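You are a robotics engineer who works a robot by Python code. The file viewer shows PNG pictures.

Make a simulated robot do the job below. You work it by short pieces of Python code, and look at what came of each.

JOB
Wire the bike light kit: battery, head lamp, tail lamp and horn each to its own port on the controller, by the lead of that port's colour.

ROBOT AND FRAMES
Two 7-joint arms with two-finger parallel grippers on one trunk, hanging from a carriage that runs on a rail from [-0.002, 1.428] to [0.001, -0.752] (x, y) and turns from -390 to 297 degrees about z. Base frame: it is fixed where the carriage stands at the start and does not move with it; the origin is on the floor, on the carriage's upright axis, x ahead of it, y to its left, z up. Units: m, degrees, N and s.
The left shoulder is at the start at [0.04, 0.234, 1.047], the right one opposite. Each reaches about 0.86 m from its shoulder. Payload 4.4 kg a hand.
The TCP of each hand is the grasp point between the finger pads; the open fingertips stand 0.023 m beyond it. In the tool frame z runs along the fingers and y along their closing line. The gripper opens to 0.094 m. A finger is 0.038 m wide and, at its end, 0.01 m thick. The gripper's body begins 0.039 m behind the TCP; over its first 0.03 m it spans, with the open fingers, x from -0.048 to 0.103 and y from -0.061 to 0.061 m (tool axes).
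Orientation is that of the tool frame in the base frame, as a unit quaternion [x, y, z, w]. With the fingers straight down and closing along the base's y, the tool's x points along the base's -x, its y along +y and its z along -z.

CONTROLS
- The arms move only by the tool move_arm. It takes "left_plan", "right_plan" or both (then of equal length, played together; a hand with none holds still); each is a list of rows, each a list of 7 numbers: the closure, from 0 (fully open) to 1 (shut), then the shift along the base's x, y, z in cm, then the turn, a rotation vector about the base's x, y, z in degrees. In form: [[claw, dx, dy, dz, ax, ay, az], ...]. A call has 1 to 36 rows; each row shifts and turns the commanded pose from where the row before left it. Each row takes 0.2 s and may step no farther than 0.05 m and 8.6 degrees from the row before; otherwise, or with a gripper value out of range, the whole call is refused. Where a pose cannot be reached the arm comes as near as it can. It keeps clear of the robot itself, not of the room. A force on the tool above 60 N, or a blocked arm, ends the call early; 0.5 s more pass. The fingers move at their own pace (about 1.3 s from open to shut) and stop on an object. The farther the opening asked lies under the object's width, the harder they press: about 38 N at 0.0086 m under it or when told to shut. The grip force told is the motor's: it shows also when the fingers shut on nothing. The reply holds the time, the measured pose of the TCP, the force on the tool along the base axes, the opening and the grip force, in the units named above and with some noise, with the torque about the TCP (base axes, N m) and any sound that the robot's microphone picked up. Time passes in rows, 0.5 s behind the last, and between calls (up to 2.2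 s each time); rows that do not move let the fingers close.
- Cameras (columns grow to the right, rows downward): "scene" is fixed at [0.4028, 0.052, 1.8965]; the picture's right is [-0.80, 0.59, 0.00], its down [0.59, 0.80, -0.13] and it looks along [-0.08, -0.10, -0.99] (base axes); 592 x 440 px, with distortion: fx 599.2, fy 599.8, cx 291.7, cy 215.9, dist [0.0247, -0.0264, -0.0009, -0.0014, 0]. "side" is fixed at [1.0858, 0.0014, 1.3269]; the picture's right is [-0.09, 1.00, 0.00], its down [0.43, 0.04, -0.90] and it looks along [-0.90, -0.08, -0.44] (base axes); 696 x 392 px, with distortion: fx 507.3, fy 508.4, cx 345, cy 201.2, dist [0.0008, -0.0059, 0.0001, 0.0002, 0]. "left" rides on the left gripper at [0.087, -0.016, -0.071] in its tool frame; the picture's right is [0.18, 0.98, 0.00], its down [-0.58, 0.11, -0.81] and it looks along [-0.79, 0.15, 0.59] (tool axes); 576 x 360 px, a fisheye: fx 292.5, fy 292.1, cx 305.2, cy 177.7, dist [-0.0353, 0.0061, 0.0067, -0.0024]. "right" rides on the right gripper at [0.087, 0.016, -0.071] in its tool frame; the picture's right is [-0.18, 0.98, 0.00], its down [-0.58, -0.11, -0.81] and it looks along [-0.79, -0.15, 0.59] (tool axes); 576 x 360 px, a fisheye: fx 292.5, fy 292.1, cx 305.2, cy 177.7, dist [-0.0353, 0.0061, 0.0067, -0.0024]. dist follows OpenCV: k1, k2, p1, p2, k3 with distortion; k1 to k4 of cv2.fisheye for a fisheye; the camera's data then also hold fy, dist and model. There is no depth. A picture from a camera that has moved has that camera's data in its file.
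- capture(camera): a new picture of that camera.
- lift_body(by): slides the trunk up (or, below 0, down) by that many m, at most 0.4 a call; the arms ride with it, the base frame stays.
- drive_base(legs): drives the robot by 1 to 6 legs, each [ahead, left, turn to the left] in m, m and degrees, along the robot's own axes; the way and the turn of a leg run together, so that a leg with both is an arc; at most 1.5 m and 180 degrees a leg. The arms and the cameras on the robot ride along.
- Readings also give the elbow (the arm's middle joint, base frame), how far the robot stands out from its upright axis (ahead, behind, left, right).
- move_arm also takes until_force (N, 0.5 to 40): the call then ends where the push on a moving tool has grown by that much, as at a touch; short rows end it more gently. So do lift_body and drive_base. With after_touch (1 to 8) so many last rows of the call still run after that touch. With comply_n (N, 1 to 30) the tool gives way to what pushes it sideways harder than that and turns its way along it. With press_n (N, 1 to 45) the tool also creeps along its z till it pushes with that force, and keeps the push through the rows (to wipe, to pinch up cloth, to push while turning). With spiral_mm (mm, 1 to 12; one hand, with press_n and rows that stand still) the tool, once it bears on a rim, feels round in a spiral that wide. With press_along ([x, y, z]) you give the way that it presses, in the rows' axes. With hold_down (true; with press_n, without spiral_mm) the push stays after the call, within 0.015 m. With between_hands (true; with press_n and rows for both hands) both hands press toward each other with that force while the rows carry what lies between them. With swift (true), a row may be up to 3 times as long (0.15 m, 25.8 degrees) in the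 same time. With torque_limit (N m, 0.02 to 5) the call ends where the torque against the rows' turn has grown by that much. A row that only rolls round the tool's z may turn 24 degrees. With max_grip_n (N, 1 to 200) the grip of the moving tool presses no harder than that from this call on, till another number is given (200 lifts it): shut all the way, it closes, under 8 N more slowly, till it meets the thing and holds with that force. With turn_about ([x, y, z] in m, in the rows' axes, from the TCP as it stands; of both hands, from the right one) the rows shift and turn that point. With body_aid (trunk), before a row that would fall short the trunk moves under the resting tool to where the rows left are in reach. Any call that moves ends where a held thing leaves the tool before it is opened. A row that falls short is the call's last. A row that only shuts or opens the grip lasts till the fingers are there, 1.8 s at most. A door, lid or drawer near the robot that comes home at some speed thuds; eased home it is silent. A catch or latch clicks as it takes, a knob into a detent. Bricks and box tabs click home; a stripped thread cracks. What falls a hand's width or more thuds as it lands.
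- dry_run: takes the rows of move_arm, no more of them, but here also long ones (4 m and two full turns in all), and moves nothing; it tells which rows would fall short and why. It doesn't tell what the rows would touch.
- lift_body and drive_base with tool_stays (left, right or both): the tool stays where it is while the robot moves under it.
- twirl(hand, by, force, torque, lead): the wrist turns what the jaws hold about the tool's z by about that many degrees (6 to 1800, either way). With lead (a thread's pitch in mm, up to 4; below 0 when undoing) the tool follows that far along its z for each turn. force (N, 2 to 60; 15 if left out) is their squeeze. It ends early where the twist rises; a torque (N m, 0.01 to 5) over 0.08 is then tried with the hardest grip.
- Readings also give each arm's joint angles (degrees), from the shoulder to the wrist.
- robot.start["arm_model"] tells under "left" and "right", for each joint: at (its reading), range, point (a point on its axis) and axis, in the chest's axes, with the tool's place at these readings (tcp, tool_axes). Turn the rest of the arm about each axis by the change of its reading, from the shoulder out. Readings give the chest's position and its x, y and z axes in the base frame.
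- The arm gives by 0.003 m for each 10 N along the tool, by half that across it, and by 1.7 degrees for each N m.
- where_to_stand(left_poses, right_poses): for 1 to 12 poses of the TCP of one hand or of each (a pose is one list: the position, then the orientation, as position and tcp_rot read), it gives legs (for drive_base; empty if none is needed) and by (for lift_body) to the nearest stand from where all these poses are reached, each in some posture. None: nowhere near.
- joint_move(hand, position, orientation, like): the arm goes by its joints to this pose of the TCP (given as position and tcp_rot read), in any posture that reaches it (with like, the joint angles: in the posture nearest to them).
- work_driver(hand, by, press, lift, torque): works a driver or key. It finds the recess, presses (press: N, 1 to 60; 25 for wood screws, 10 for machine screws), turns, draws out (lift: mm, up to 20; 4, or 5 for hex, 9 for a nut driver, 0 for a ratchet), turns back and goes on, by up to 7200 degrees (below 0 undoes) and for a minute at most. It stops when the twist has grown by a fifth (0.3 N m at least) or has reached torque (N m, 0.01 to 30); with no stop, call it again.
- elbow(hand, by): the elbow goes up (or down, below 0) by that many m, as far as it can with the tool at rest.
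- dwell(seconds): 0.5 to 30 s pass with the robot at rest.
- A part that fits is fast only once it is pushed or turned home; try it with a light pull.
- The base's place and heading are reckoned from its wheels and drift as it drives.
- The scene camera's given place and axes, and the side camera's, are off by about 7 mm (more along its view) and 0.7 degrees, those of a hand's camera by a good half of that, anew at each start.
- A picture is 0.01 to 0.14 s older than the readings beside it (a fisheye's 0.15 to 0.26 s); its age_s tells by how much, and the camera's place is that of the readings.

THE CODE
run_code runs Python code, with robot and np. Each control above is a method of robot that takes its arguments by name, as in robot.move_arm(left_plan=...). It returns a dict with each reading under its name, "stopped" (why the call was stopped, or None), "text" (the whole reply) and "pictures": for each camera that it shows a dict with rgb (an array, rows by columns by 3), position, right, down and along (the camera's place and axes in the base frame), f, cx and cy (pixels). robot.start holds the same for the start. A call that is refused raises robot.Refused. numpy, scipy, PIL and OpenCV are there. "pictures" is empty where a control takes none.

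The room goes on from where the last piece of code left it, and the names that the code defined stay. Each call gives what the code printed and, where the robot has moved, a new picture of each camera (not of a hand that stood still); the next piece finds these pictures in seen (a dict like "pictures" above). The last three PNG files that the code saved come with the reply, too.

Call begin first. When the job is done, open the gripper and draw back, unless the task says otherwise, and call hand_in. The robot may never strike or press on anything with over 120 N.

Request:
begin()

```text
The code runs in /workdir/runs/start0.
time_s: 0.0
left_position: [0.461, 0.1307, 1.0713]
left_tcp_rot: [0.0, 1.0, 0.001, 0.0]
left_ft_force: [-0.1, 1.0, -0.9]
left_torque: [-0.01, 0.01, 0.0]
left_width: 0.0944
left_grasp_force: 0.0
left_joint angles: [94.9, 32.1, -64.9, 106.2, 102.7, -115.2, 77.9]
left_elbow: [0.3711, 0.4091, 1.0866]
right_position: [0.5504, -0.2866, 1.1686]
right_tcp_rot: [0.0, 1.0, 0.0, 0.0]
right_ft_force: [0.0, 0.3, -0.3]
right_torque: [0.0, -0.02, 0.0]
right_width: 0.094
right_grasp_force: 0.1
right_joint angles: [116.5, 40.8, -85.6, 77.3, 106.0, -115.2, 40.9]
right_elbow: [0.3131, -0.4569, 1.186]
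trunk travel left (down, up): [-0.184, 0.586]
robot x, y, heading: [0.001, -0.0048, 0.2]
stands out: [0.606, 0.094, 0.485, 0.528]
chest position: [-0.0006, 0.0002, 1.0466]
chest axes: [[1.0, 0.0, 0.0], [0.0, 1.0, 0.0], [0.0, 0.0, 1.0]]
at 0 s; pictures: scene, right, left, side
```

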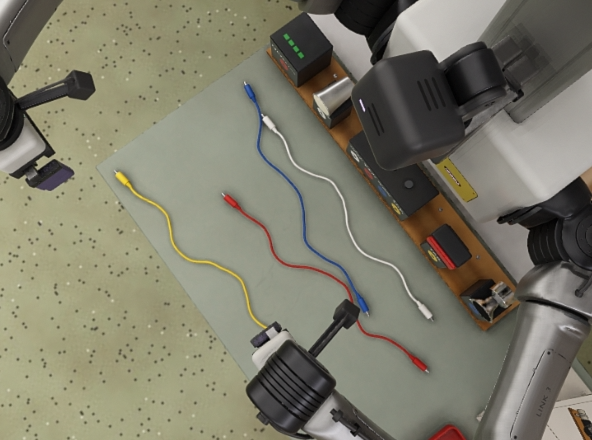

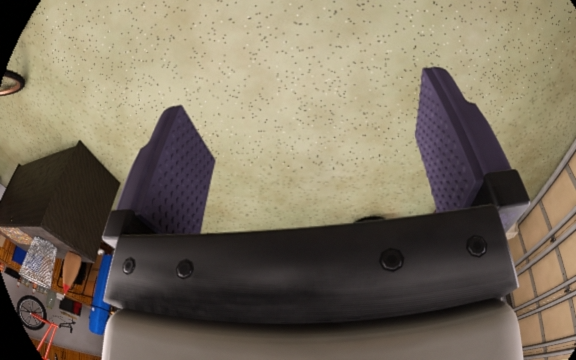

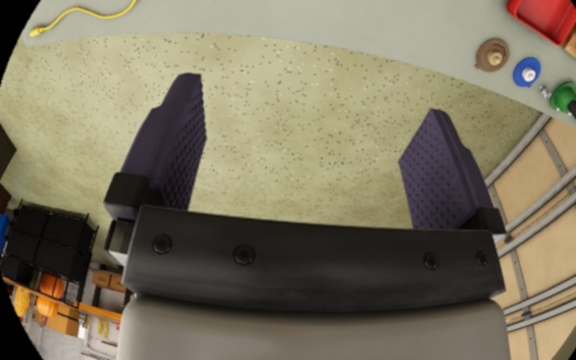

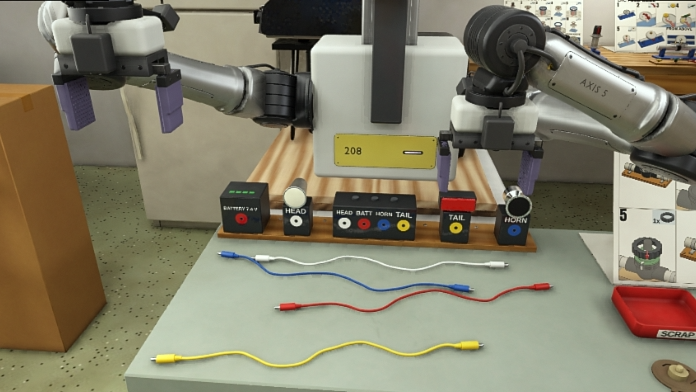

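```python
import numpy as np, cv2, json
from PIL import Image
from scipy.spatial.transform import Rotation as R
s=robot.start
for k,v in s.items():
    if k not in('pictures',): print(k, v)
for k,p in s['pictures'].items():
    print(k,{a:b for a,b in p.items() if a!='rgb'})
def save(img,name,scale=1,box=None):
    if box is not None:
        x0,y0,x1,y1=box; img=img[y0:y1,x0:x1]
    if scale!=1: img=cv2.resize(img,None,fx=scale,fy=scale,interpolation=cv2.INTER_CUBIC)
    Image.fromarray(img).save(name)
save(s['pictures']['side']['rgb'],'a.png',3.5,(130,160,580,380))
save(s['pictures']['scene']['rgb'],'b.png',2.5)
```

```text
stopped None
text time_s: 0.0
left_position: [0.461, 0.1307, 1.0713]
left_tcp_rot: [0.0, 1.0, 0.001, 0.0]
left_ft_force: [-0.1, 1.0, -0.9]
left_torque: [-0.01, 0.01, 0.0]
left_width: 0.0944
left_grasp_force: 0.0
left_joint angles: [94.9, 32.1, -64.9, 106.2, 102.7, -115.2, 77.9]
left_elbow: [0.3711, 0.4091, 1.0866]
right_position: [0.5504, -0.2866, 1.1686]
right_tcp_rot: [0.0, 1.0, 0.0, 0.0]
right_ft_force: [0.0, 0.3, -0.3]
right_torque: [0.0, -0.02, 0.0]
right_width: 0.094
right_grasp_force: 0.1
right_joint angles: [116.5, 40.8, -85.6, 77.3, 106.0, -115.2, 40.9]
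right_elbow: [0.3131, -0.4569, 1.186]
trunk travel left (down, up): [-0.184, 0.586]
robot x, y, heading: [0.001, -0.0048, 0.2]
stands out: [0.606, 0.094, 0.485, 0.528]
chest position: [-0.0006, 0.0002, 1.0466]
chest axes: [[1.0, 0.0, 0.0], [0.0, 1.0, 0.0], [0.0, 0.0, 1.0]]
time_s 0.0
left_position [0.461, 0.1307, 1.0713]
left_tcp_rot [0.0, 1.0, 0.001, 0.0]
left_ft_force [-0.1, 1.0, -0.9]
left_torque [-0.01, 0.01, 0.0]
left_width 0.0944
left_grasp_force 0.0
left_joint angles [94.9, 32.1, -64.9, 106.2, 102.7, -115.2, 77.9]
left_elbow [0.3711, 0.4091, 1.0866]
right_position [0.5504, -0.2866, 1.1686]
right_tcp_rot [0.0, 1.0, 0.0, 0.0]
right_ft_force [0.0, 0.3, -0.3]
right_torque [0.0, -0.02, 0.0]
right_width 0.094
right_grasp_force 0.1
right_joint angles [116.5, 40.8, -85.6, 77.3, 106.0, -115.2, 40.9]
right_elbow [0.3131, -0.4569, 1.186]
trunk travel left (down, up) [-0.184, 0.586]
robot x, y, heading [0.001, -0.0048, 0.2]
stands out [0.606, 0.094, 0.485, 0.528]
chest position [-0.0006, 0.0002, 1.0466]
chest axes [[1.0, 0.0, 0.0], [0.0, 1.0, 0.0], [0.0, 0.0, 1.0]]
arm_model {'left': {'at': [94.89, 32.06, -64.92, 106.19, 102.71, -115.17, 77.94], 'range': [[-66.0, 170.0], [-23.0, 147.0], [-147.0, 147.0], [2.0, 144.0], [-164.0, 164.0], [-115.0, 115.0], [-172.0, 172.0]], 'point': [[0.04, 0.1614, 0.0], [0.04, 0.2343, 0.0], [0.1349, 0.294, 0.0081], [0.3701, 0.4092, 0.0416], [0.4191, 0.3262, 0.092], [0.4611, 0.1303, 0.186], [0.4611, 0.1303, 0.131]], 'axis': [[0.0, -1.0, 0.0], [-0.0852, 0.0, 0.9964], [-0.8444, -0.5309, -0.0722], [0.3014, -0.3592, -0.8832], [-0.19, 0.8851, -0.4248], [-0.9778, -0.2096, 0.0006], [0.0007, -0.0003, 1.0]], 'slides': [False, False, False, False, False, False, False], 'tcp': [0.461, 0.1304, 0.024], 'tool_axes': [[-1.0, -0.0007, 0.0007], [-0.0007, 1.0, 0.0003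], [-0.0007, 0.0003, -1.0]]}, 'right': {'at': [116.54, 40.78, -85.61, 77.26, 106.03, -115.17, 40.85], 'range': [[-66.0, 170.0], [-23.0, 147.0], [-147.0, 147.0], [2.0, 144.0], [-164.0, 164.0], [-115.0, 115.0], [-172.0, 172.0]], 'point': [[0.04, -0.1614, 0.0], [0.04, -0.2344, 0.0], [0.1161, -0.3077, 0.038], [0.3109, -0.4553, 0.138], [0.399, -0.4187, 0.1901], [0.5505, -0.2876, 0.2842], [0.5505, -0.2876, 0.2292]], 'axis': [[0.0, -1.0, 0.0], [0.4468, 0.0, -0.8947], [0.6775, -0.6531, 0.3383], [-0.4901, -0.0579, 0.8697], [0.6843, 0.5925, 0.4251], [0.6543, -0.7563, 0.0008], [0.0004, -0.0007, -1.0]], 'slides': [False, False, False, False, False, False, False], 'tcp': [0.5506, -0.2877, 0.1222], 'tool_axes': [[-1.0, -0.0002, -0.0004], [-0.0002, 1.0, -0.0007], [0.0004, -0.0007, -1.0]]}}
scene {'position': array([0.4028, 0.052 , 1.8965]), 'right': array([-0.8042,  0.5944,  0.    ]), 'down': array([ 0.5895,  0.7976, -0.1274]), 'along': array([-0.0757, -0.1025, -0.9918]), 'f': 599.2, 'cx': 291.7, 'cy': 215.9, 'fy': 599.8, 'dist': array([ 0.0247, -0.0264, -0.0009, -0.0014,  0.    ]), 'model': 'radial', 'age_s': 0.105}
right {'position': array([ 0.4616, -0.271 ,  1.2418]), 'right': array([ 0.1823,  0.9832, -0.0015]), 'down': array([ 0.581 , -0.1065,  0.8069]), 'along': array([ 0.7932, -0.148 , -0.5907]), 'f': 292.5, 'cx': 305.2, 'cy': 177.7, 'fy': 292.1, 'dist': array([-0.0353,  0.0061,  0.0067, -0.0024]), 'model': 'fisheye', 'age_s': 0.198}
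left {'position': array([0.3758, 0.1143, 1.1412]), 'right': array([-0.186 ,  0.9826,  0.0012]), 'down': array([0.5812, 0.109 , 0.8064]), 'along': array([ 0.7922,  0.1507, -0.5913]), 'f': 292.5, 'cx': 305.2, 'cy': 177.7, 'fy': 292.1, 'dist': array([-0.0353,  0.0061,  0.0067, -0.0024]), 'model': 'fisheye', 'age_s': 0.154}
side {'position': array([1.0858, 0.0014, 1.3269]), 'right': array([-0.0914,  0.9958,  0.    ]), 'down': array([ 0.4346,  0.0399, -0.8997]), 'along': array([-0.896 , -0.0822, -0.4364]), 'f': 507.3, 'cx': 345.0, 'cy': 201.2, 'fy': 508.4, 'dist': array([ 0.0008, -0.0059,  0.0001,  0.0002,  0.    ]), 'model': 'radial', 'age_s': 0.122}
at 0 s; pictures: a.png, b.png
```

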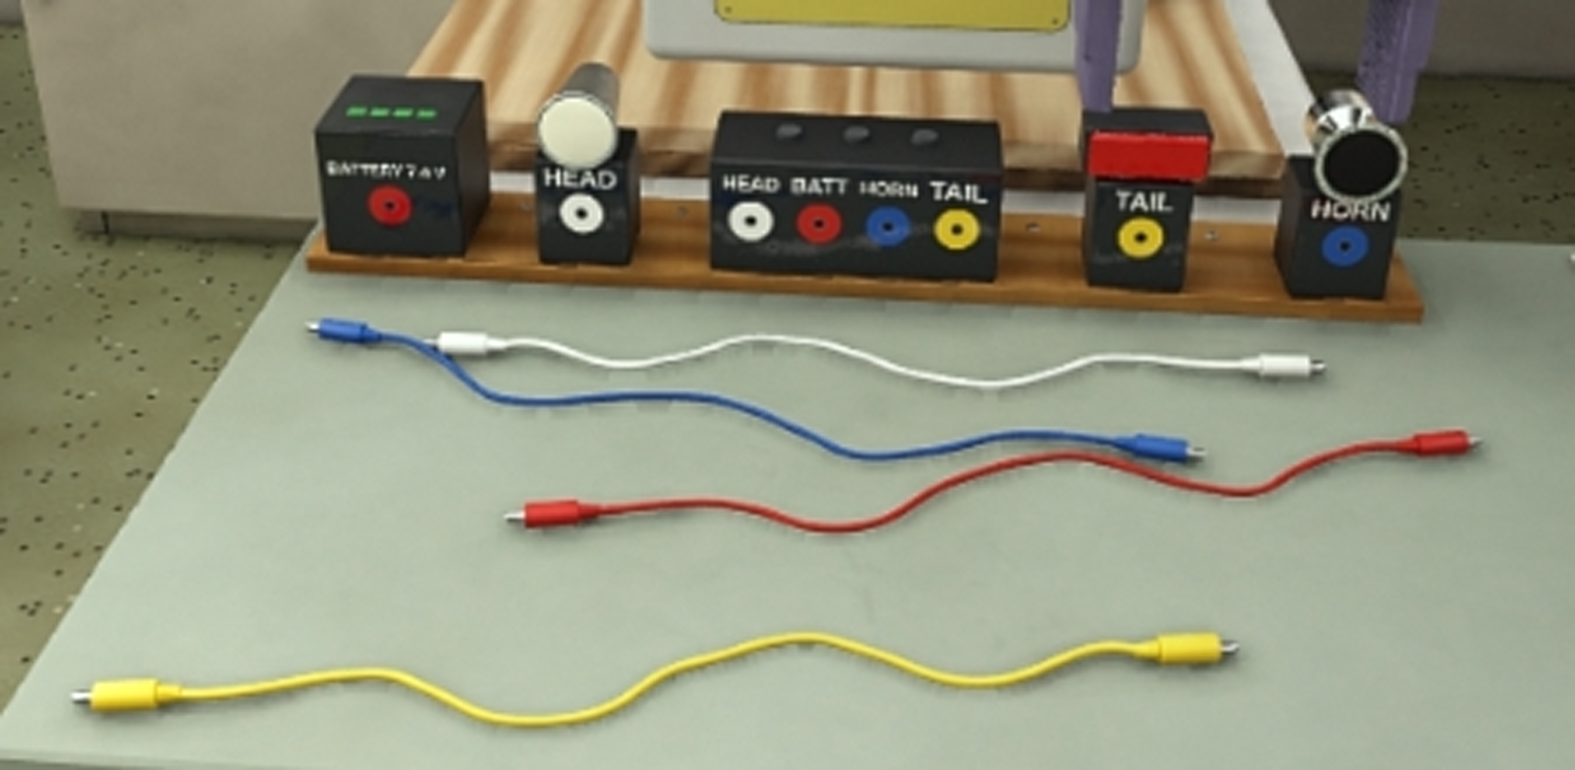

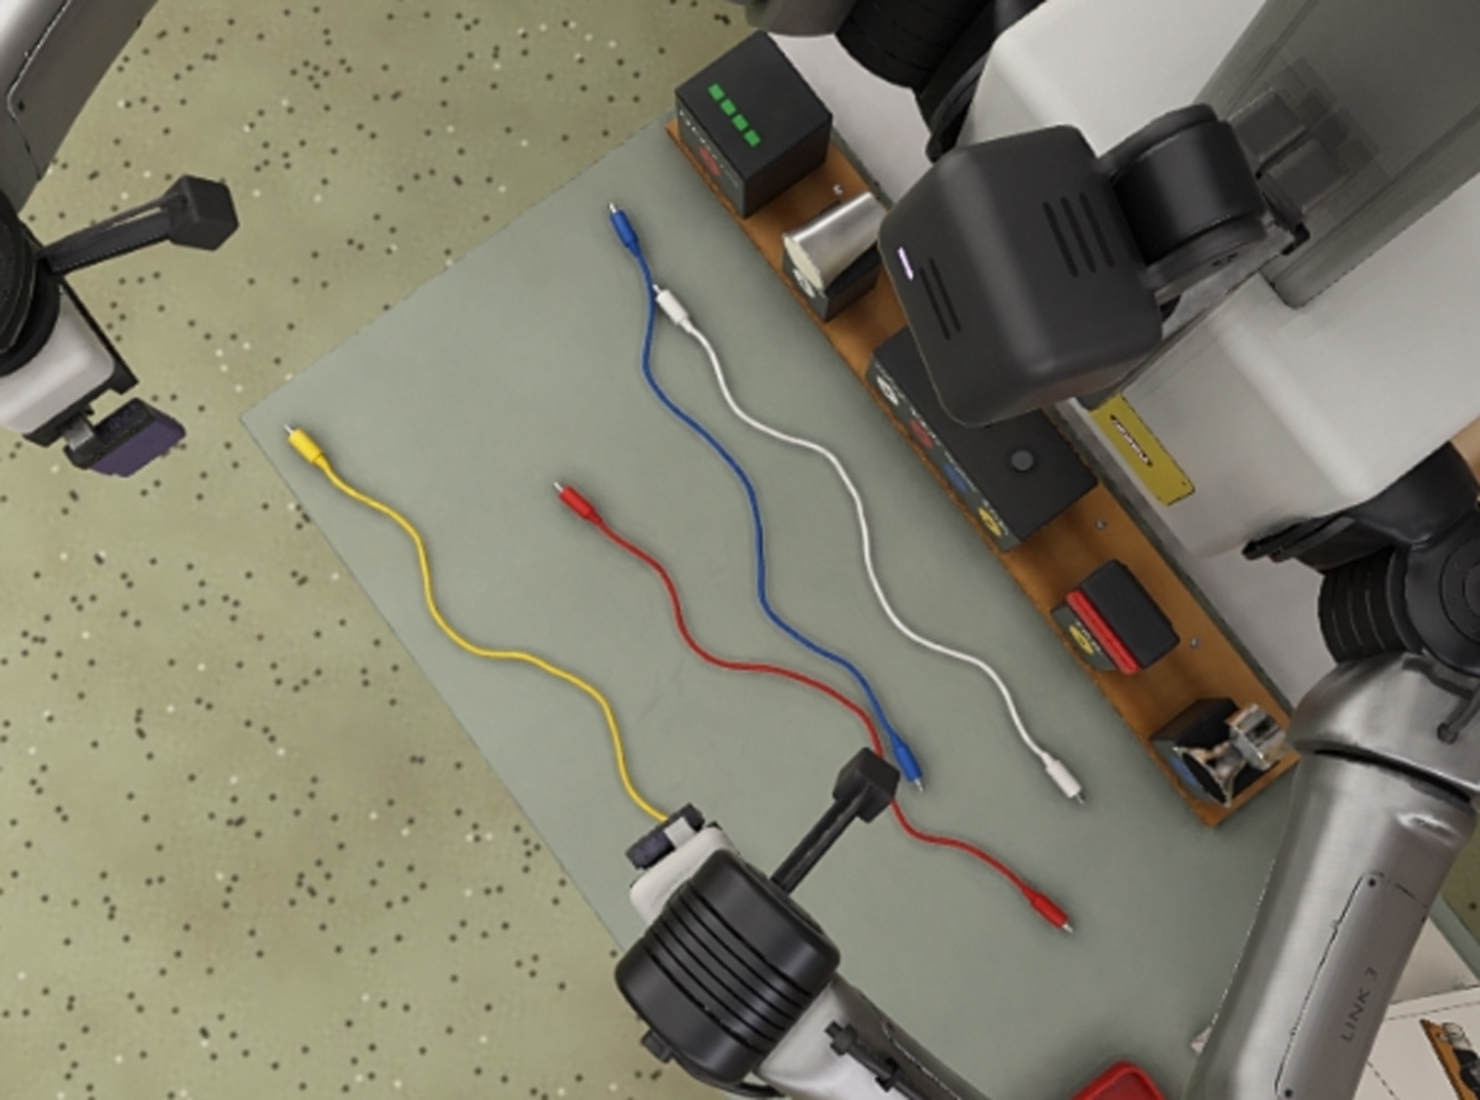

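```python
def ray(p,uv):
    K=np.array([[p['f'],0,p['cx']],[0,p.get('fy',p['f']),p['cy']],[0,0,1.]])
    pts=np.array(uv,float).reshape(-1,1,2)
    if p['model']=='fisheye': n=cv2.fisheye.undistortPoints(pts,K,np.array(p['dist'],float))
    else: n=cv2.undistortPoints(pts,K,np.array(p['dist'],float))
    n=n.reshape(2)
    d=n[0]*np.array(p['right'])+n[1]*np.array(p['down'])+np.array(p['along'])
    return np.array(p['position'],float),d/np.linalg.norm(d)
def proj(p,X):
    X=np.atleast_2d(np.array(X,float))-np.array(p['position'])
    c=np.stack([X@p['right'],X@p['down'],X@p['along']],1)
    K=np.array([[p['f'],0,p['cx']],[0,p.get('fy',p['f']),p['cy']],[0,0,1.]])
    if p['model']=='fisheye':
        r=np.hypot(c[:,0],c[:,1]); th=np.arctan2(r,c[:,2]); k=p['dist']
        td=th*(1+k[0]*th**2+k[1]*th**4+k[2]*th**6+k[3]*th**8)
        uv=np.stack([K[0,0]*td*c[:,0]/np.maximum(r,1e-12)+K[0,2],K[1,1]*td*c[:,1]/np.maximum(r,1e-12)+K[1,2]],1)
    else:
        uv=cv2.projectPoints(c,np.zeros(3),np.zeros(3),K,np.array(p['dist'],float))[0].reshape(-1,2)
    return uv if len(uv)>1 else uv[0]
def tri(rays):
    A=np.zeros((3,3));b=np.zeros(3)
    for o,d in rays:
        M=np.eye(3)-np.outer(d,d);A+=M;b+=M@o
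    X=np.linalg.solve(A,b)
    return X,[np.linalg.norm(np.cross(X-o,d)) for o,d in rays]
def onz(p,uv,z):
    o,d=ray(p,uv); return o+d*(z-o[2])/d[2]
def onx(p,uv,x):
    o,d=ray(p,uv); return o+d*(x-o[0])/d[0]
np.set_printoptions(precision=4,suppress=True,linewidth=150)
P0=s['pictures']
def A(x,y): return (130+(x+.5)/3.5-.5,160+(y+.5)/3.5-.5)
def B(x,y): return ((x+.5)/2.5-.5,(y+.5)/2.5-.5)
pairs={'yel R tip':((73,697),(287,427)),'yel R body':((124,695),(305,445)),'red R tip':((506,517),(556,484)),'red R body':((551,514),(574,501)),
'red L tip':((1480,442),(1071,930)),'red L body':((1442,443),(1049,910)),'blue R tip':((306,327),(612,204)),'blue R body':((343,331),(624,228)),
'blue L tip':((1205,453),(921,789)),'blue L body':((1161,448),(908,764)),'wh R body':((463,344),(673,307)),'wh L tip':((1325,367),(1082,801)),'wh L body':((1285,365),(1063,777)),
'batt':((389,205),(709,161)),'c head':((750,220),(887,389)),'c batt':((819,223),(921,432)),'c horn':((888,226),(956,476)),'c tail':((957,229),(991,521)),'tail':((1140,237),(1083,638)),'horn':((1345,246),(1185,772)),
'board L':((1422,309),(1213,826)),'board R':((307,256),(667,127)),'table c':((-17,752),(240,417))}
for k,(a,b) in pairs.items():
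    X,e=tri([ray(P0['side'],A(*a)),ray(P0['scene'],B(*b))]);print(k,X,np.round(e,4))
```

```text
yel R tip [ 0.5364 -0.3352  0.7851] [0.0049 0.0049]
yel R body [ 0.533  -0.3151  0.785 ] [0.0041 0.0041]
red R tip [ 0.3981 -0.1792  0.7847] [0.0041 0.0041]
red R body [ 0.3946 -0.159   0.7855] [0.0026 0.0026]
red L tip [0.2877 0.3106 0.7835] [0.0017 0.0017]
red L body [0.2919 0.2899 0.7845] [0.0016 0.0016]
blue R tip [ 0.2367 -0.3312  0.7848] [0.0047 0.0047]
blue R body [ 0.2404 -0.309   0.7859] [0.0038 0.0038]
blue L tip [0.3142 0.1658 0.7859] [0.0019 0.0019]
blue L body [0.3107 0.1449 0.7851] [0.0028 0.0028]
wh R body [ 0.2468 -0.2371  0.7853] [0.0042 0.0042]
wh L tip [0.2247 0.2431 0.785 ] [0.0014 0.0014]
wh L body [0.2253 0.2211 0.7853] [0.0014 0.0014]
batt [ 0.1658 -0.2993  0.8287] [0.0038 0.0038]
c head [ 0.1633 -0.0826  0.8283] [0.0028 0.0028]
c batt [ 0.1626 -0.0422  0.828 ] [0.0024 0.0024]
c horn [ 0.1617 -0.0015  0.8276] [0.0024 0.0024]
c tail [0.1614 0.0392 0.8274] [0.0027 0.0027]
tail [0.1599 0.1452 0.8267] [0.0024 0.0024]
horn [0.1605 0.262  0.8271] [0.0024 0.0024]
board L [0.1593 0.3122 0.7869] [0.0026 0.0026]
board R [ 0.1676 -0.3528  0.7918] [0.0043 0.0043]
table c [ 0.5616 -0.365   0.7763] [0.0042 0.0042]
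at 0 s; pictures: none, as the robot has not moved
```

```python
import time
from scipy.optimize import least_squares
AM=s['arm_model']
def fk(h,q,full=False):
    m=AM[h]; Rm=np.eye(3); t=np.zeros(3); pts=[]
    for i in range(7):
        p=np.array(m['point'][i]);a=np.array(m['axis'][i]);a=a/np.linalg.norm(a)
        pts.append(Rm@p+t)
        Ri=R.from_rotvec(a*np.radians(q[i]-m['at'][i])).as_matrix()
        t=Rm@(p-Ri@p)+t; Rm=Rm@Ri
    T=np.array(m['tool_axes']).T
    if full: return Rm@np.array(m['tcp'])+t,Rm@T,np.array(pts)
    return Rm@np.array(m['tcp'])+t,Rm@T
def ik(h,pos,Rt,cz,q0,w=0.002):
    rg=np.array(AM[h]['range']);mid=rg.mean(1);hw=(rg[:,1]-rg[:,0])/2
    tp=np.array(pos)-np.array([0,0,cz])
    def f(q):
        p,Rm=fk(h,q)
        return np.r_[(p-tp),0.2*R.from_matrix(Rm@Rt.T).as_rotvec(),w*((q-mid)/hw)**3]
    r=least_squares(f,np.clip(q0,rg[:,0]+1,rg[:,1]-1),bounds=(rg[:,0],rg[:,1]),x_scale=50,max_nfev=60)
    return r.x,np.linalg.norm(r.fun[:6]),np.min(np.minimum(r.x-rg[:,0],rg[:,1]-r.x))
def ori(az,t,mode):
    # az: heading of plug tip (deg); t: lean of fingers toward the tip; mode F: camera on the tip's side, B: on the cable's side
    a=np.array([np.cos(np.radians(az)),np.sin(np.radians(az)),0]);t=np.radians(t)
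    z=np.array([0,0,-1.])*np.cos(t)+a*np.sin(t)
    x=a*np.cos(t)+np.array([0,0,1.])*np.sin(t)
    if mode=='B': x=-x
    return np.stack([x,np.cross(z,x),z],1)
t0=time.time()
for mode,t in(('F',35),('B',20)):
  for cz in(1.25,1.4):
    print(mode,t,cz)
    for h in('left','right'):
        q0=np.array(AM[h]['at'])
        if mode=='B': q0[6]=-100
        for y in(-0.3,-0.185,-0.04,0.04,0.145,0.26):
            if (h=='left' and y<-0.1) or (h=='right' and y>0.1): continue
            q,e,mg=ik(h,[0.19,y,0.845],ori(180,t,mode),cz,q0)
            print('  ',h,y,np.round(q),round(e,4),round(mg),np.round(fk(h,q,True)[2][3]+[0,0,cz],2))
print(time.time()-t0)
save(P0['side']['rgb'],'a.png',5,(20,0,220,160))
save(P0['side']['rgb'],'b.png',5,(410,60,600,260))
```

```text
F 35 1.25
   left -0.04 [  53.   12. -102.  110.   84.  -79.   99.] 0.0 34 [0.33 0.28 1.02]
   left 0.04 [  53.   24. -102.  119.   82.  -79.   95.] 0.0 25 [0.32 0.36 1.03]
   left 0.145 [  51.   42. -101.  126.   79.  -81.   85.] 0.0 18 [0.27 0.46 1.06]
   left 0.26 [ 45.  61. -94. 128.  78. -83.  68.] 0.0 16 [0.19 0.55 1.1 ]
   right -0.3 [ 42.  67. -91. 127.  79. -83.  61.] 0.0 17 [ 0.16 -0.57  1.12]
   right -0.185 [ 49.  49. -99. 128.  79. -82.  80.] 0.0 16 [ 0.24 -0.5   1.07]
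   right -0.04 [  53.   24. -102.  119.   82.  -79.   95.] 0.0 25 [ 0.32 -0.36  1.03]
   right 0.04 [  53.   12. -102.  110.   84.  -79.   99.] 0.0 34 [ 0.33 -0.28  1.02]
F 35 1.4
   left -0.04 [ 35.   9. -97.  85.  70. -79.  79.] 0.0 32 [0.25 0.27 1.09]
   left 0.04 [ 35.  21. -96.  94.  70. -78.  76.] 0.0 37 [0.24 0.34 1.1 ]
   left 0.145 [ 33.  36. -94. 101.  69. -78.  68.] 0.0 37 [0.21 0.43 1.13]
   left 0.26 [ 28.  50. -88. 103.  69. -76.  55.] 0.0 39 [0.17 0.5  1.17]
   right -0.3 [ 27.  54. -86. 102.  70. -75.  50.] 0.0 40 [ 0.15 -0.52  1.18]
   right -0.185 [ 31.  41. -92. 102.  68. -77.  64.] 0.0 38 [ 0.2  -0.46  1.14]
   right -0.04 [ 35.  21. -96.  94.  70. -78.  76.] 0.0 37 [ 0.24 -0.34  1.1 ]
   right 0.04 [ 35.   9. -97.  85.  70. -79.  79.] 0.0 32 [ 0.25 -0.27  1.09]
B 20 1.25
   left -0.04 [  56.   10. -106.  116.   69.  -80.  -70.] 0.0 28 [0.34 0.27 1.03]
   left 0.04 [  55.   23. -106.  125.   65.  -81.  -74.] 0.0 19 [0.33 0.35 1.04]
   left 0.145 [  50.   43. -102.  133.   61.  -82.  -86.] 0.0 11 [0.26 0.47 1.05]
   left 0.26 [  40.   64.  -91.  135.   61.  -80. -106.] 0.0 9 [0.16 0.56 1.1 ]
   right -0.3 [  36.   71.  -86.  134.   62.  -78. -114.] 0.0 10 [ 0.13 -0.58  1.13]
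   right -0.185 [ 47.  51. -99. 135.  60. -82. -92.] 0.0 9 [ 0.23 -0.5   1.07]
   right -0.04 [  55.   23. -106.  125.   65.  -81.  -74.] 0.0 19 [ 0.33 -0.35  1.04]
   right 0.04 [  56.   10. -106.  116.   69.  -80.  -70.] 0.0 28 [ 0.34 -0.27  1.03]
B 20 1.4
   left -0.04 [ 34.  11. -99.  93.  53. -78. -91.] 0.0 34 [0.24 0.27 1.09]
   left 0.04 [ 33.  23. -98. 102.  51. -77. -94.] 0.0 38 [0.23 0.35 1.1 ]
   left 0.145 [  30.   38.  -94.  109.   50.  -75. -103.] 0.0 35 [0.2  0.44 1.13]
   left 0.26 [  26.   53.  -89.  110.   52.  -69. -116.] 0.0 34 [0.15 0.52 1.18]
   right -0.3 [  25.   58.  -87.  109.   54.  -66. -121.] 0.0 35 [ 0.14 -0.54  1.2 ]
   right -0.185 [  29.   44.  -92.  110.   50.  -73. -107.] 0.0 34 [ 0.18 -0.47  1.14]
   right -0.04 [ 33.  23. -98. 102.  51. -77. -94.] 0.0 38 [ 0.23 -0.35  1.1 ]
   right 0.04 [ 34.  11. -99.  93.  53. -78. -91.] 0.0 34 [ 0.24 -0.27  1.09]
2.7902562618255615
at 0 s; pictures: a.png, b.png
```

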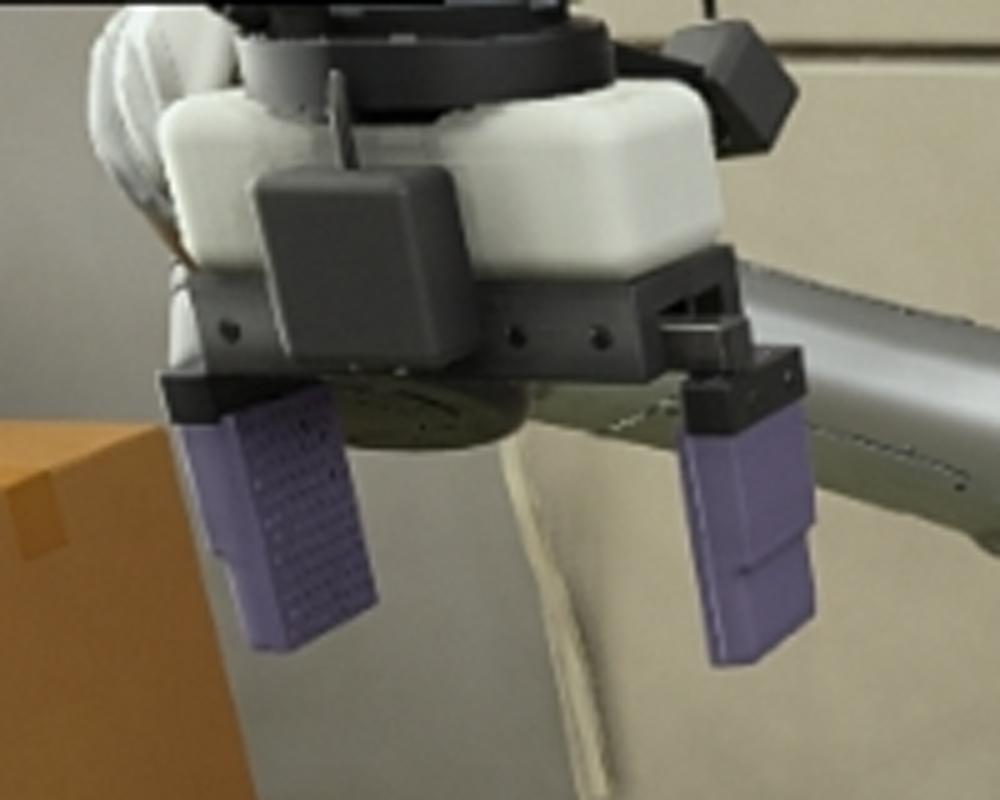

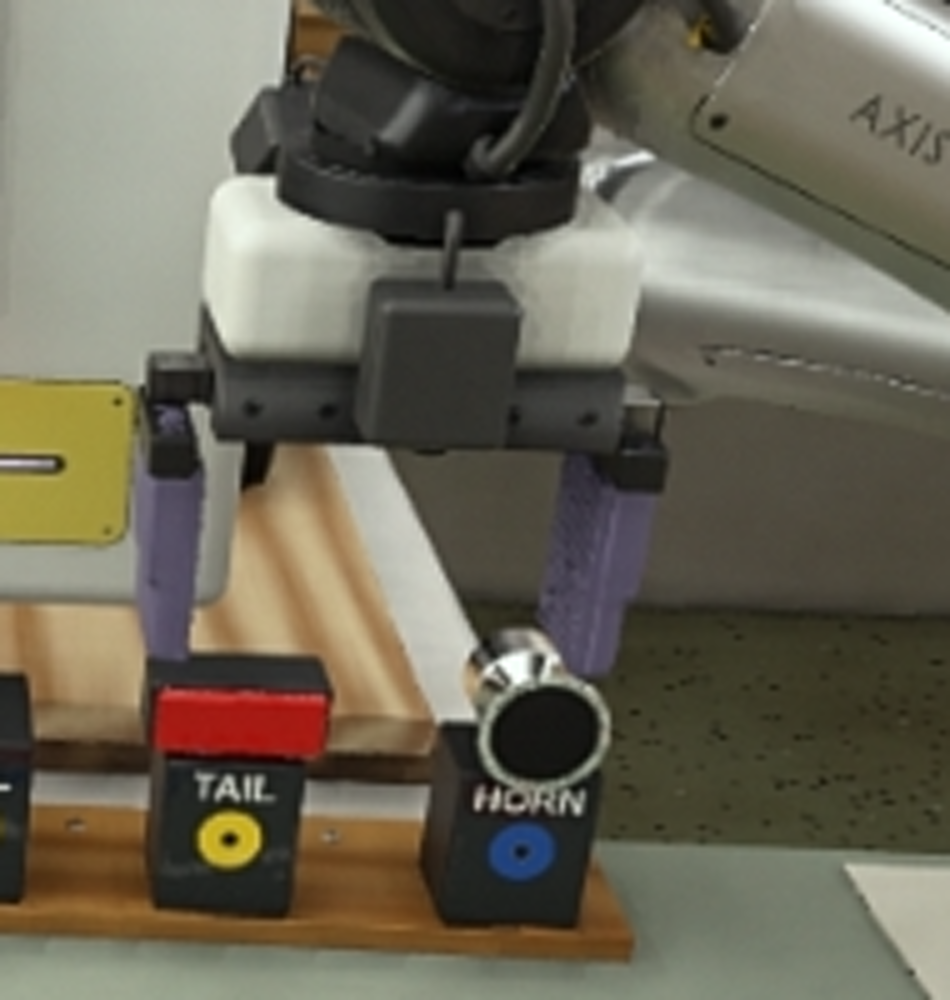

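```python
last=dict(s)
def st(r,hands=('left','right')):
    global last
    last=r
    for h in hands:
        print(h,'pos',r[h+'_position'],'rot',r[h+'_tcp_rot'],'F',r[h+'_ft_force'],'T',r[h+'_torque'],'w',r[h+'_width'],'g',r[h+'_grasp_force'],'q',r[h+'_joint angles'])
    print('stopped:',r['stopped'],'| chest',r.get('chest position'))
r=robot.lift_body(by=0.3); st(r); print(r['text'])
```

```text
left pos [0.4616, 0.1297, 1.3705] rot [-0.001, 1.0, 0.001, 0.0] F [-1.0, -0.3, -0.2] T [-0.02, 0.02, 0.02] w 0.0944 g 0.1 q [94.8, 32.1, -64.9, 106.2, 102.7, -115.2, 77.9]
right pos [0.5514, -0.2881, 1.4692] rot [0.0, 1.0, 0.0, 0.0] F [-0.1, 0.0, -0.2] T [-0.03, 0.0, -0.01] w 0.094 g 0.0 q [116.5, 40.7, -85.6, 77.2, 106.0, -115.2, 40.8]
stopped: None | chest [-0.0008, -0.0003, 1.3468]
time_s: 4.4
left_position: [0.4616, 0.1297, 1.3705]
left_tcp_rot: [-0.001, 1.0, 0.001, 0.0]
left_ft_force: [-1.0, -0.3, -0.2]
left_torque: [-0.02, 0.02, 0.02]
left_width: 0.0944
left_grasp_force: 0.1
left_joint angles: [94.8, 32.1, -64.9, 106.2, 102.7, -115.2, 77.9]
left_elbow: [0.3683, 0.4078, 1.3888]
right_position: [0.5514, -0.2881, 1.4692]
right_tcp_rot: [0.0, 1.0, 0.0, 0.0]
right_ft_force: [-0.1, 0.0, -0.2]
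right_torque: [-0.03, 0.0, -0.01]
right_width: 0.094
right_grasp_force: 0.0
right_joint angles: [116.5, 40.7, -85.6, 77.2, 106.0, -115.2, 40.8]
right_elbow: [0.3111, -0.4549, 1.4835]
trunk travel left (down, up): [-0.484, 0.286]
robot x, y, heading: [0.001, -0.0048, 0.2]
stands out: [0.606, 0.094, 0.485, 0.528]
chest position: [-0.0008, -0.0003, 1.3468]
chest axes: [[1.0, 0.0, 0.0001], [0.0, 1.0, 0.0], [-0.0001, 0.0, 1.0]]
at 4 s; pictures: scene, right, left, side
```

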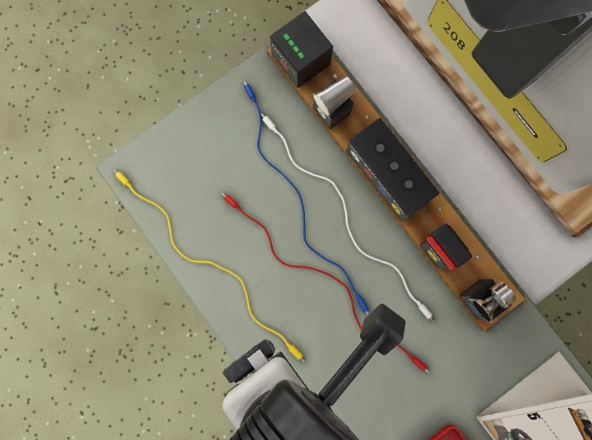

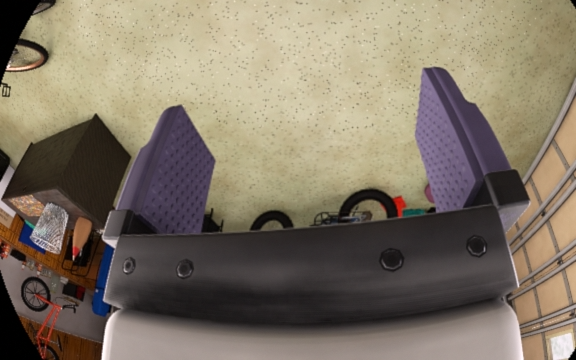

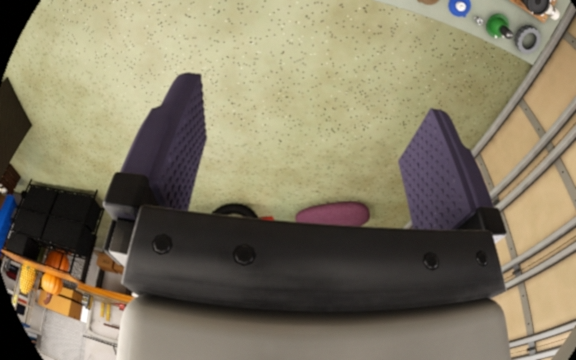

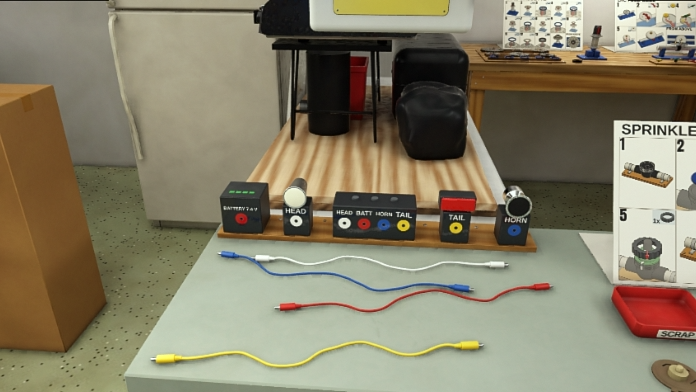

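```python
P1=seen
save(P1['scene']['rgb'],'a.png',4,(250,0,592,340))
save(P1['scene']['rgb'],'b.png',5,(400,300,592,440))
claw={'left':0.,'right':0.}
def pose(h,r=None):
    r=r or last
    return np.array(r[h+'_position']),R.from_quat(r[h+'_tcp_rot']).as_matrix()
def rows_to(h,way,cl=None,step=0.04,deg=7.5,start=None):
    p,Rm=start if start is not None else pose(h)
    c=claw[h] if cl is None else cl
    rows=[]
    for (p1,R1) in way:
        p1=p if p1 is None else np.array(p1,float); R1=Rm if R1 is None else R1
        rv=np.degrees(R.from_matrix(R1@Rm.T).as_rotvec()); d=p1-p
        n=max(1,int(np.ceil(max(np.linalg.norm(d)/step,np.linalg.norm(rv)/deg))))
        rows+=[[c,*map(float,d*100/n),*map(float,rv/n)]]*n
        p,Rm=p1,R1
    return rows
def run(h,rows,quiet=False,**kw):
    global last
    for i in range(0,len(rows),36):
        r=robot.move_arm(**{h+'_plan':rows[i:i+36]},**kw); last=r
        claw[h]=rows[i:i+36][-1][0]
        if r['stopped']: break
    if not quiet or r['stopped']: st(r,(h,))
    for l in r['text'].split('\n'):
        if any(w in l.lower() for w in('sound','click','thud','short','heard')): print('  >>',l)
    return r
def go(h,way,cl=None,step=0.04,deg=7.5,quiet=False,**kw):
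    return run(h,rows_to(h,way,cl,step,deg),quiet=quiet,**kw)
def dry(h,way):
    rows=rows_to(h,way,step=0.1,deg=20)
    r=robot.dry_run(**{h+'_plan':rows}); print(r['text'] if isinstance(r,dict) else r)
dry('right',[([0.42,-0.22,1.15],ori(180,0,'F')),([0.40,-0.2,1.1],ori(90,0,'F')),([0.36,-0.2,1.0],ori(180,0,'B'))])
dry('right',[([0.42,-0.22,1.15],ori(180,0,'F')),([0.40,-0.2,1.1],ori(-90,0,'F')),([0.36,-0.2,1.0],ori(180,0,'B'))])
```

```text
right hand would fall short: row 11, 12, 13, 14 (row 11: joint 6, 7 at its end (1 is at the shoulder); short by 0.02 m and 17.0 degrees; another posture of the arm reaches the last pose; with body_aid the robot looks for a place from which the rows are in reach)
every row is in reach
at 4 s; pictures: scene, side, a.png, b.png
```

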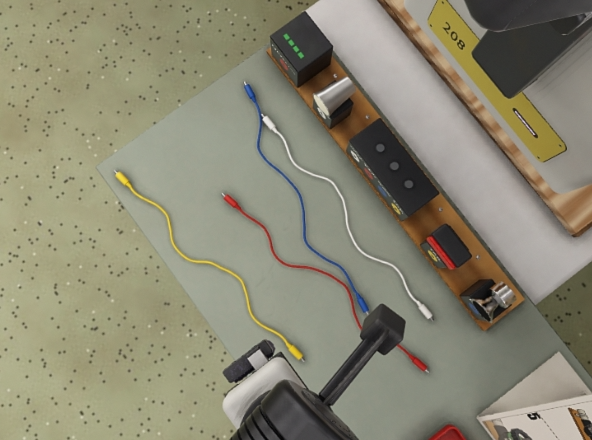

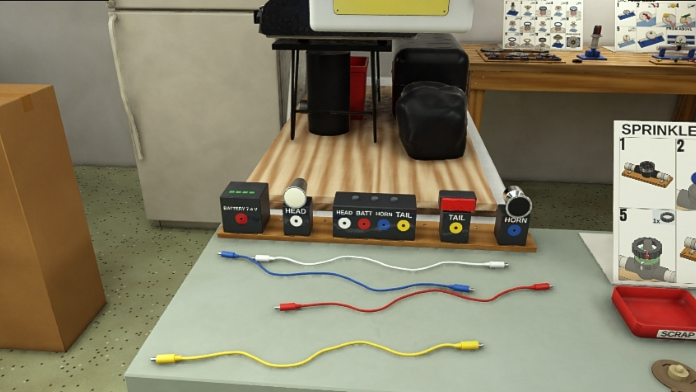

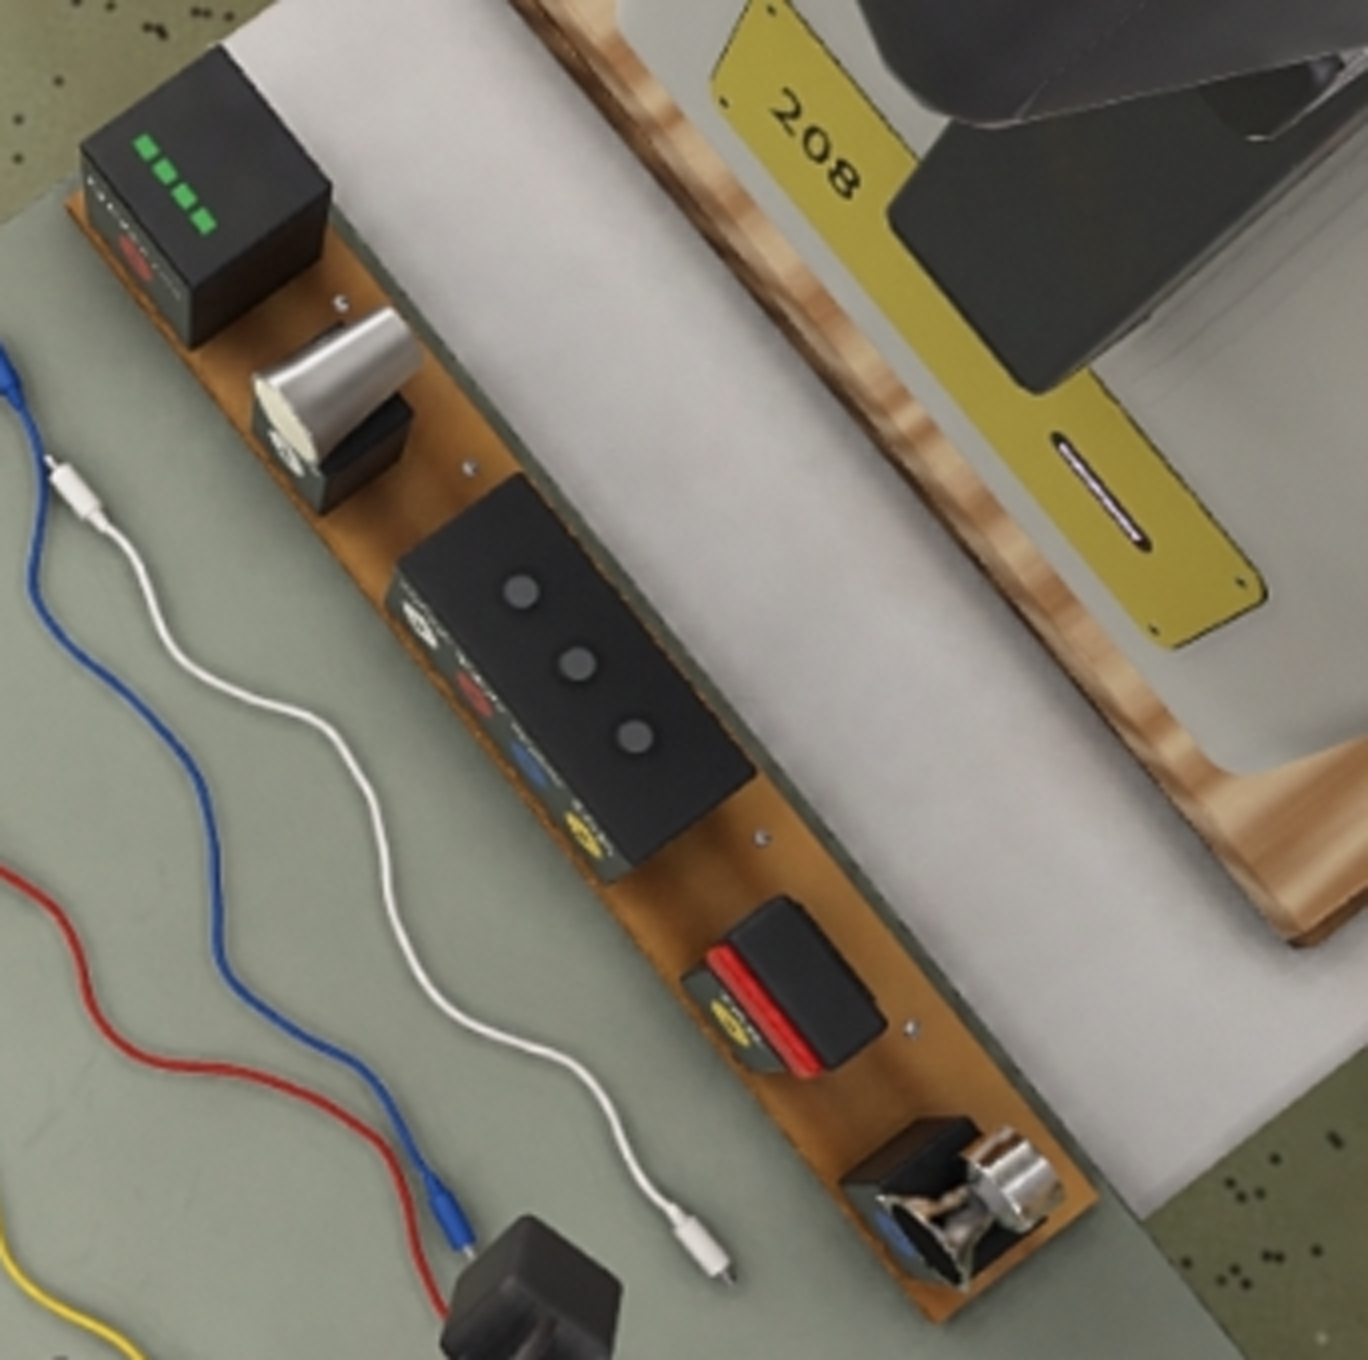

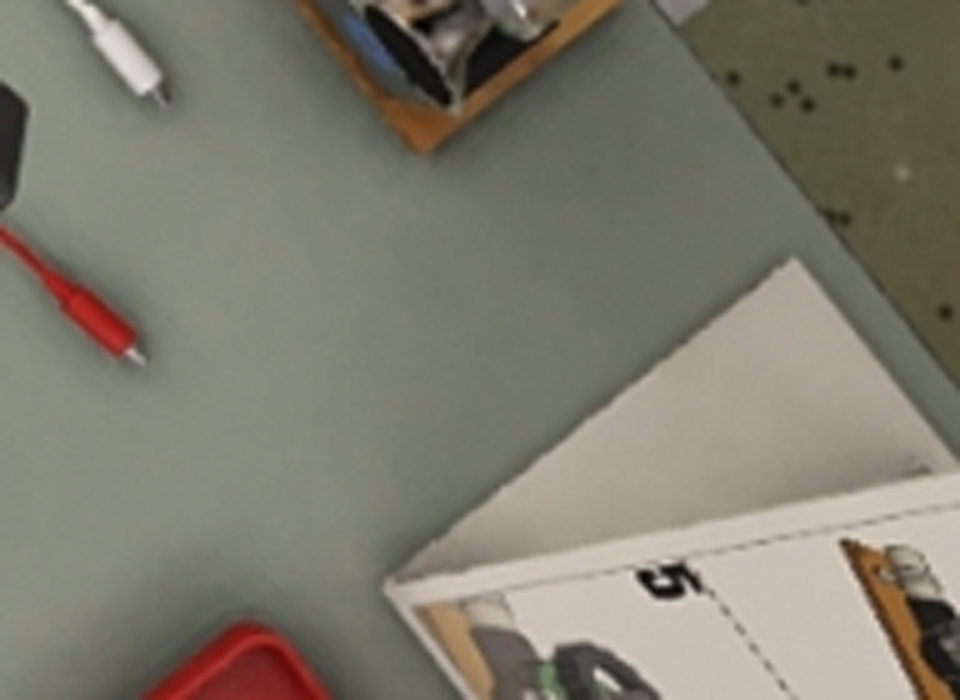

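```python
o,d=ray(P1['side'],(613,122)); print('poster top',o+d*(0.43-o[1])/d[1])
print('poster foot',onz(P1['scene'],(477,417),0.778),onz(P1['scene'],(559,351),0.778),'tray',onz(P1['scene'],(449,425),0.80))
go('left',[([0.52,0.36,1.37],None)])
r=go('right',[([0.42,-0.22,1.15],ori(180,0,'F')),([0.40,-0.2,1.1],ori(-90,0,'F')),([0.34,-0.18,0.96],ori(180,0,'B'))])
```

```text
poster top [0.0947 0.43   1.0368]
poster foot [0.2658 0.4282 0.778 ] [0.0727 0.4262 0.778 ] tray [0.3167 0.4021 0.8   ]
left pos [0.5195, 0.3611, 1.3691] rot [0.0, 1.0, 0.0, -0.001] F [0.7, -0.2, 0.2] T [-0.02, 0.0, 0.02] w 0.0944 g 0.0 q [110.0, 56.3, -88.2, 92.5, 102.5, -107.8, 38.4]
stopped: None | chest [-0.0, 0.0001, 1.3443]
right pos [0.3387, -0.1803, 0.9589] rot [1.0, 0.0, -0.001, 0.002] F [0.5, 0.1, -0.6] T [0.02, 0.0, 0.0] w 0.094 g 0.1 q [80.2, 41.8, -123.4, 125.1, 58.4, -63.5, -86.9]
stopped: None | chest [0.0001, 0.0002, 1.3475]
at 13 s; pictures: scene, right, left, side
```

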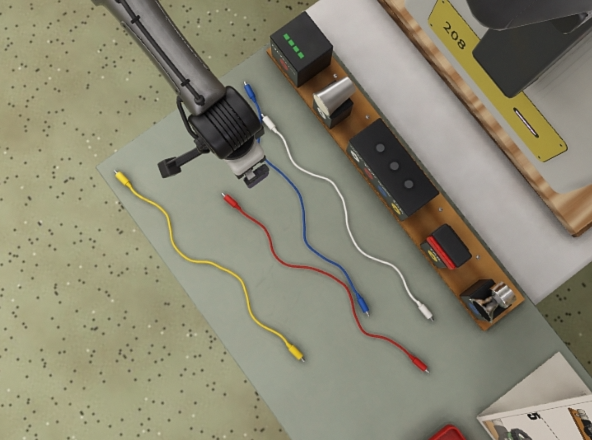

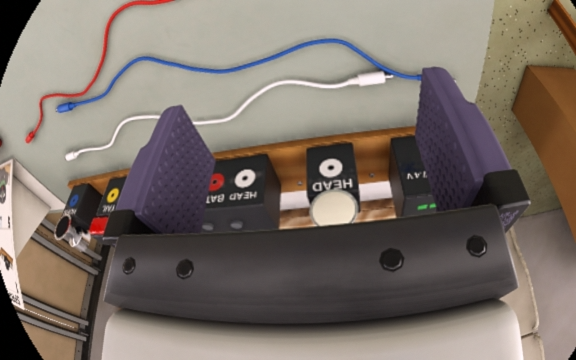

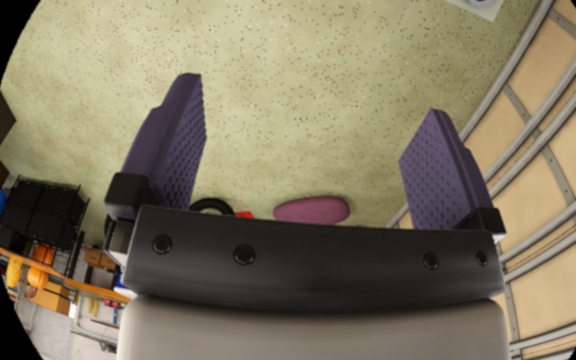

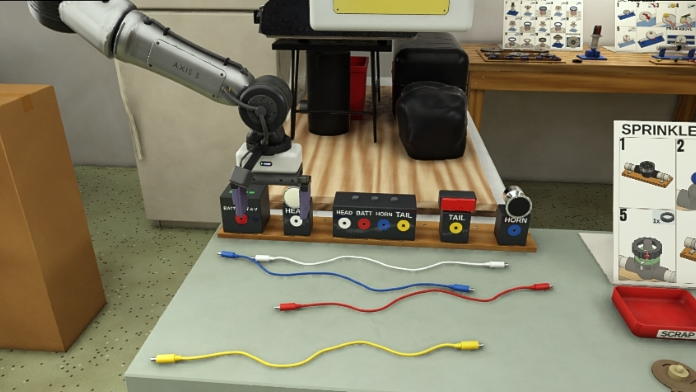

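```python
V=[]
def snap(h='right',store=True):
    global last
    r=robot.capture(camera=h)
    p=dict(r['pictures'][h])
    if h+'_position' in r: last=r
    p['tcp'],p['R']=pose(h); p['hand']=h
    if store: V.append(p)
    return p
r=robot.capture(camera='right'); print(r['text']); print(r.keys())
views=[([0.27,-0.18,0.87],180,0),([0.25,-0.28,0.86],180,10),([0.25,-0.24,0.90],210,0),([0.25,-0.12,0.88],155,10),([0.25,-0.04,0.86],180,0),([0.30,-0.02,0.90],180,25)]
for pos,az,t in views:
    r=go('right',[(pos,ori(az,t,'B'))],quiet=True); p=snap(); print(p['tcp'],last['right_joint angles'])
def mosaic(ims,n,name,scale=1):
    ims=list(ims)
    while len(ims)%n: ims.append(np.zeros_like(ims[0]))
    save(np.vstack([np.hstack(ims[i:i+n]) for i in range(0,len(ims),n)]),name,scale)
mosaic([v['rgb'] for v in V],2,'a.png',1.3)
```

```text
taken
dict_keys(['stopped', 'text', 'taken', 'pictures'])
[ 0.2699 -0.1805  0.8702] [65.2, 40.2, -126.2, 122.6, 40.0, -62.3, -77.7]
[ 0.2512 -0.2799  0.8612] [63.6, 55.9, -124.4, 119.5, 53.4, -55.6, -101.8]
[ 0.2491 -0.236   0.9003] [65.5, 53.0, -125.1, 130.4, 38.0, -63.8, -114.9]
[ 0.253  -0.1228  0.8802] [51.4, 38.6, -106.4, 121.3, 50.7, -70.5, -63.5]
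[ 0.2482 -0.0392  0.8613] [52.9, 21.4, -112.8, 114.9, 41.7, -76.9, -73.5]
[ 0.3007 -0.0211  0.8995] [57.8, 19.8, -102.8, 101.3, 80.4, -76.4, -96.4]
at 21 s; pictures: scene, right, side, a.png
```

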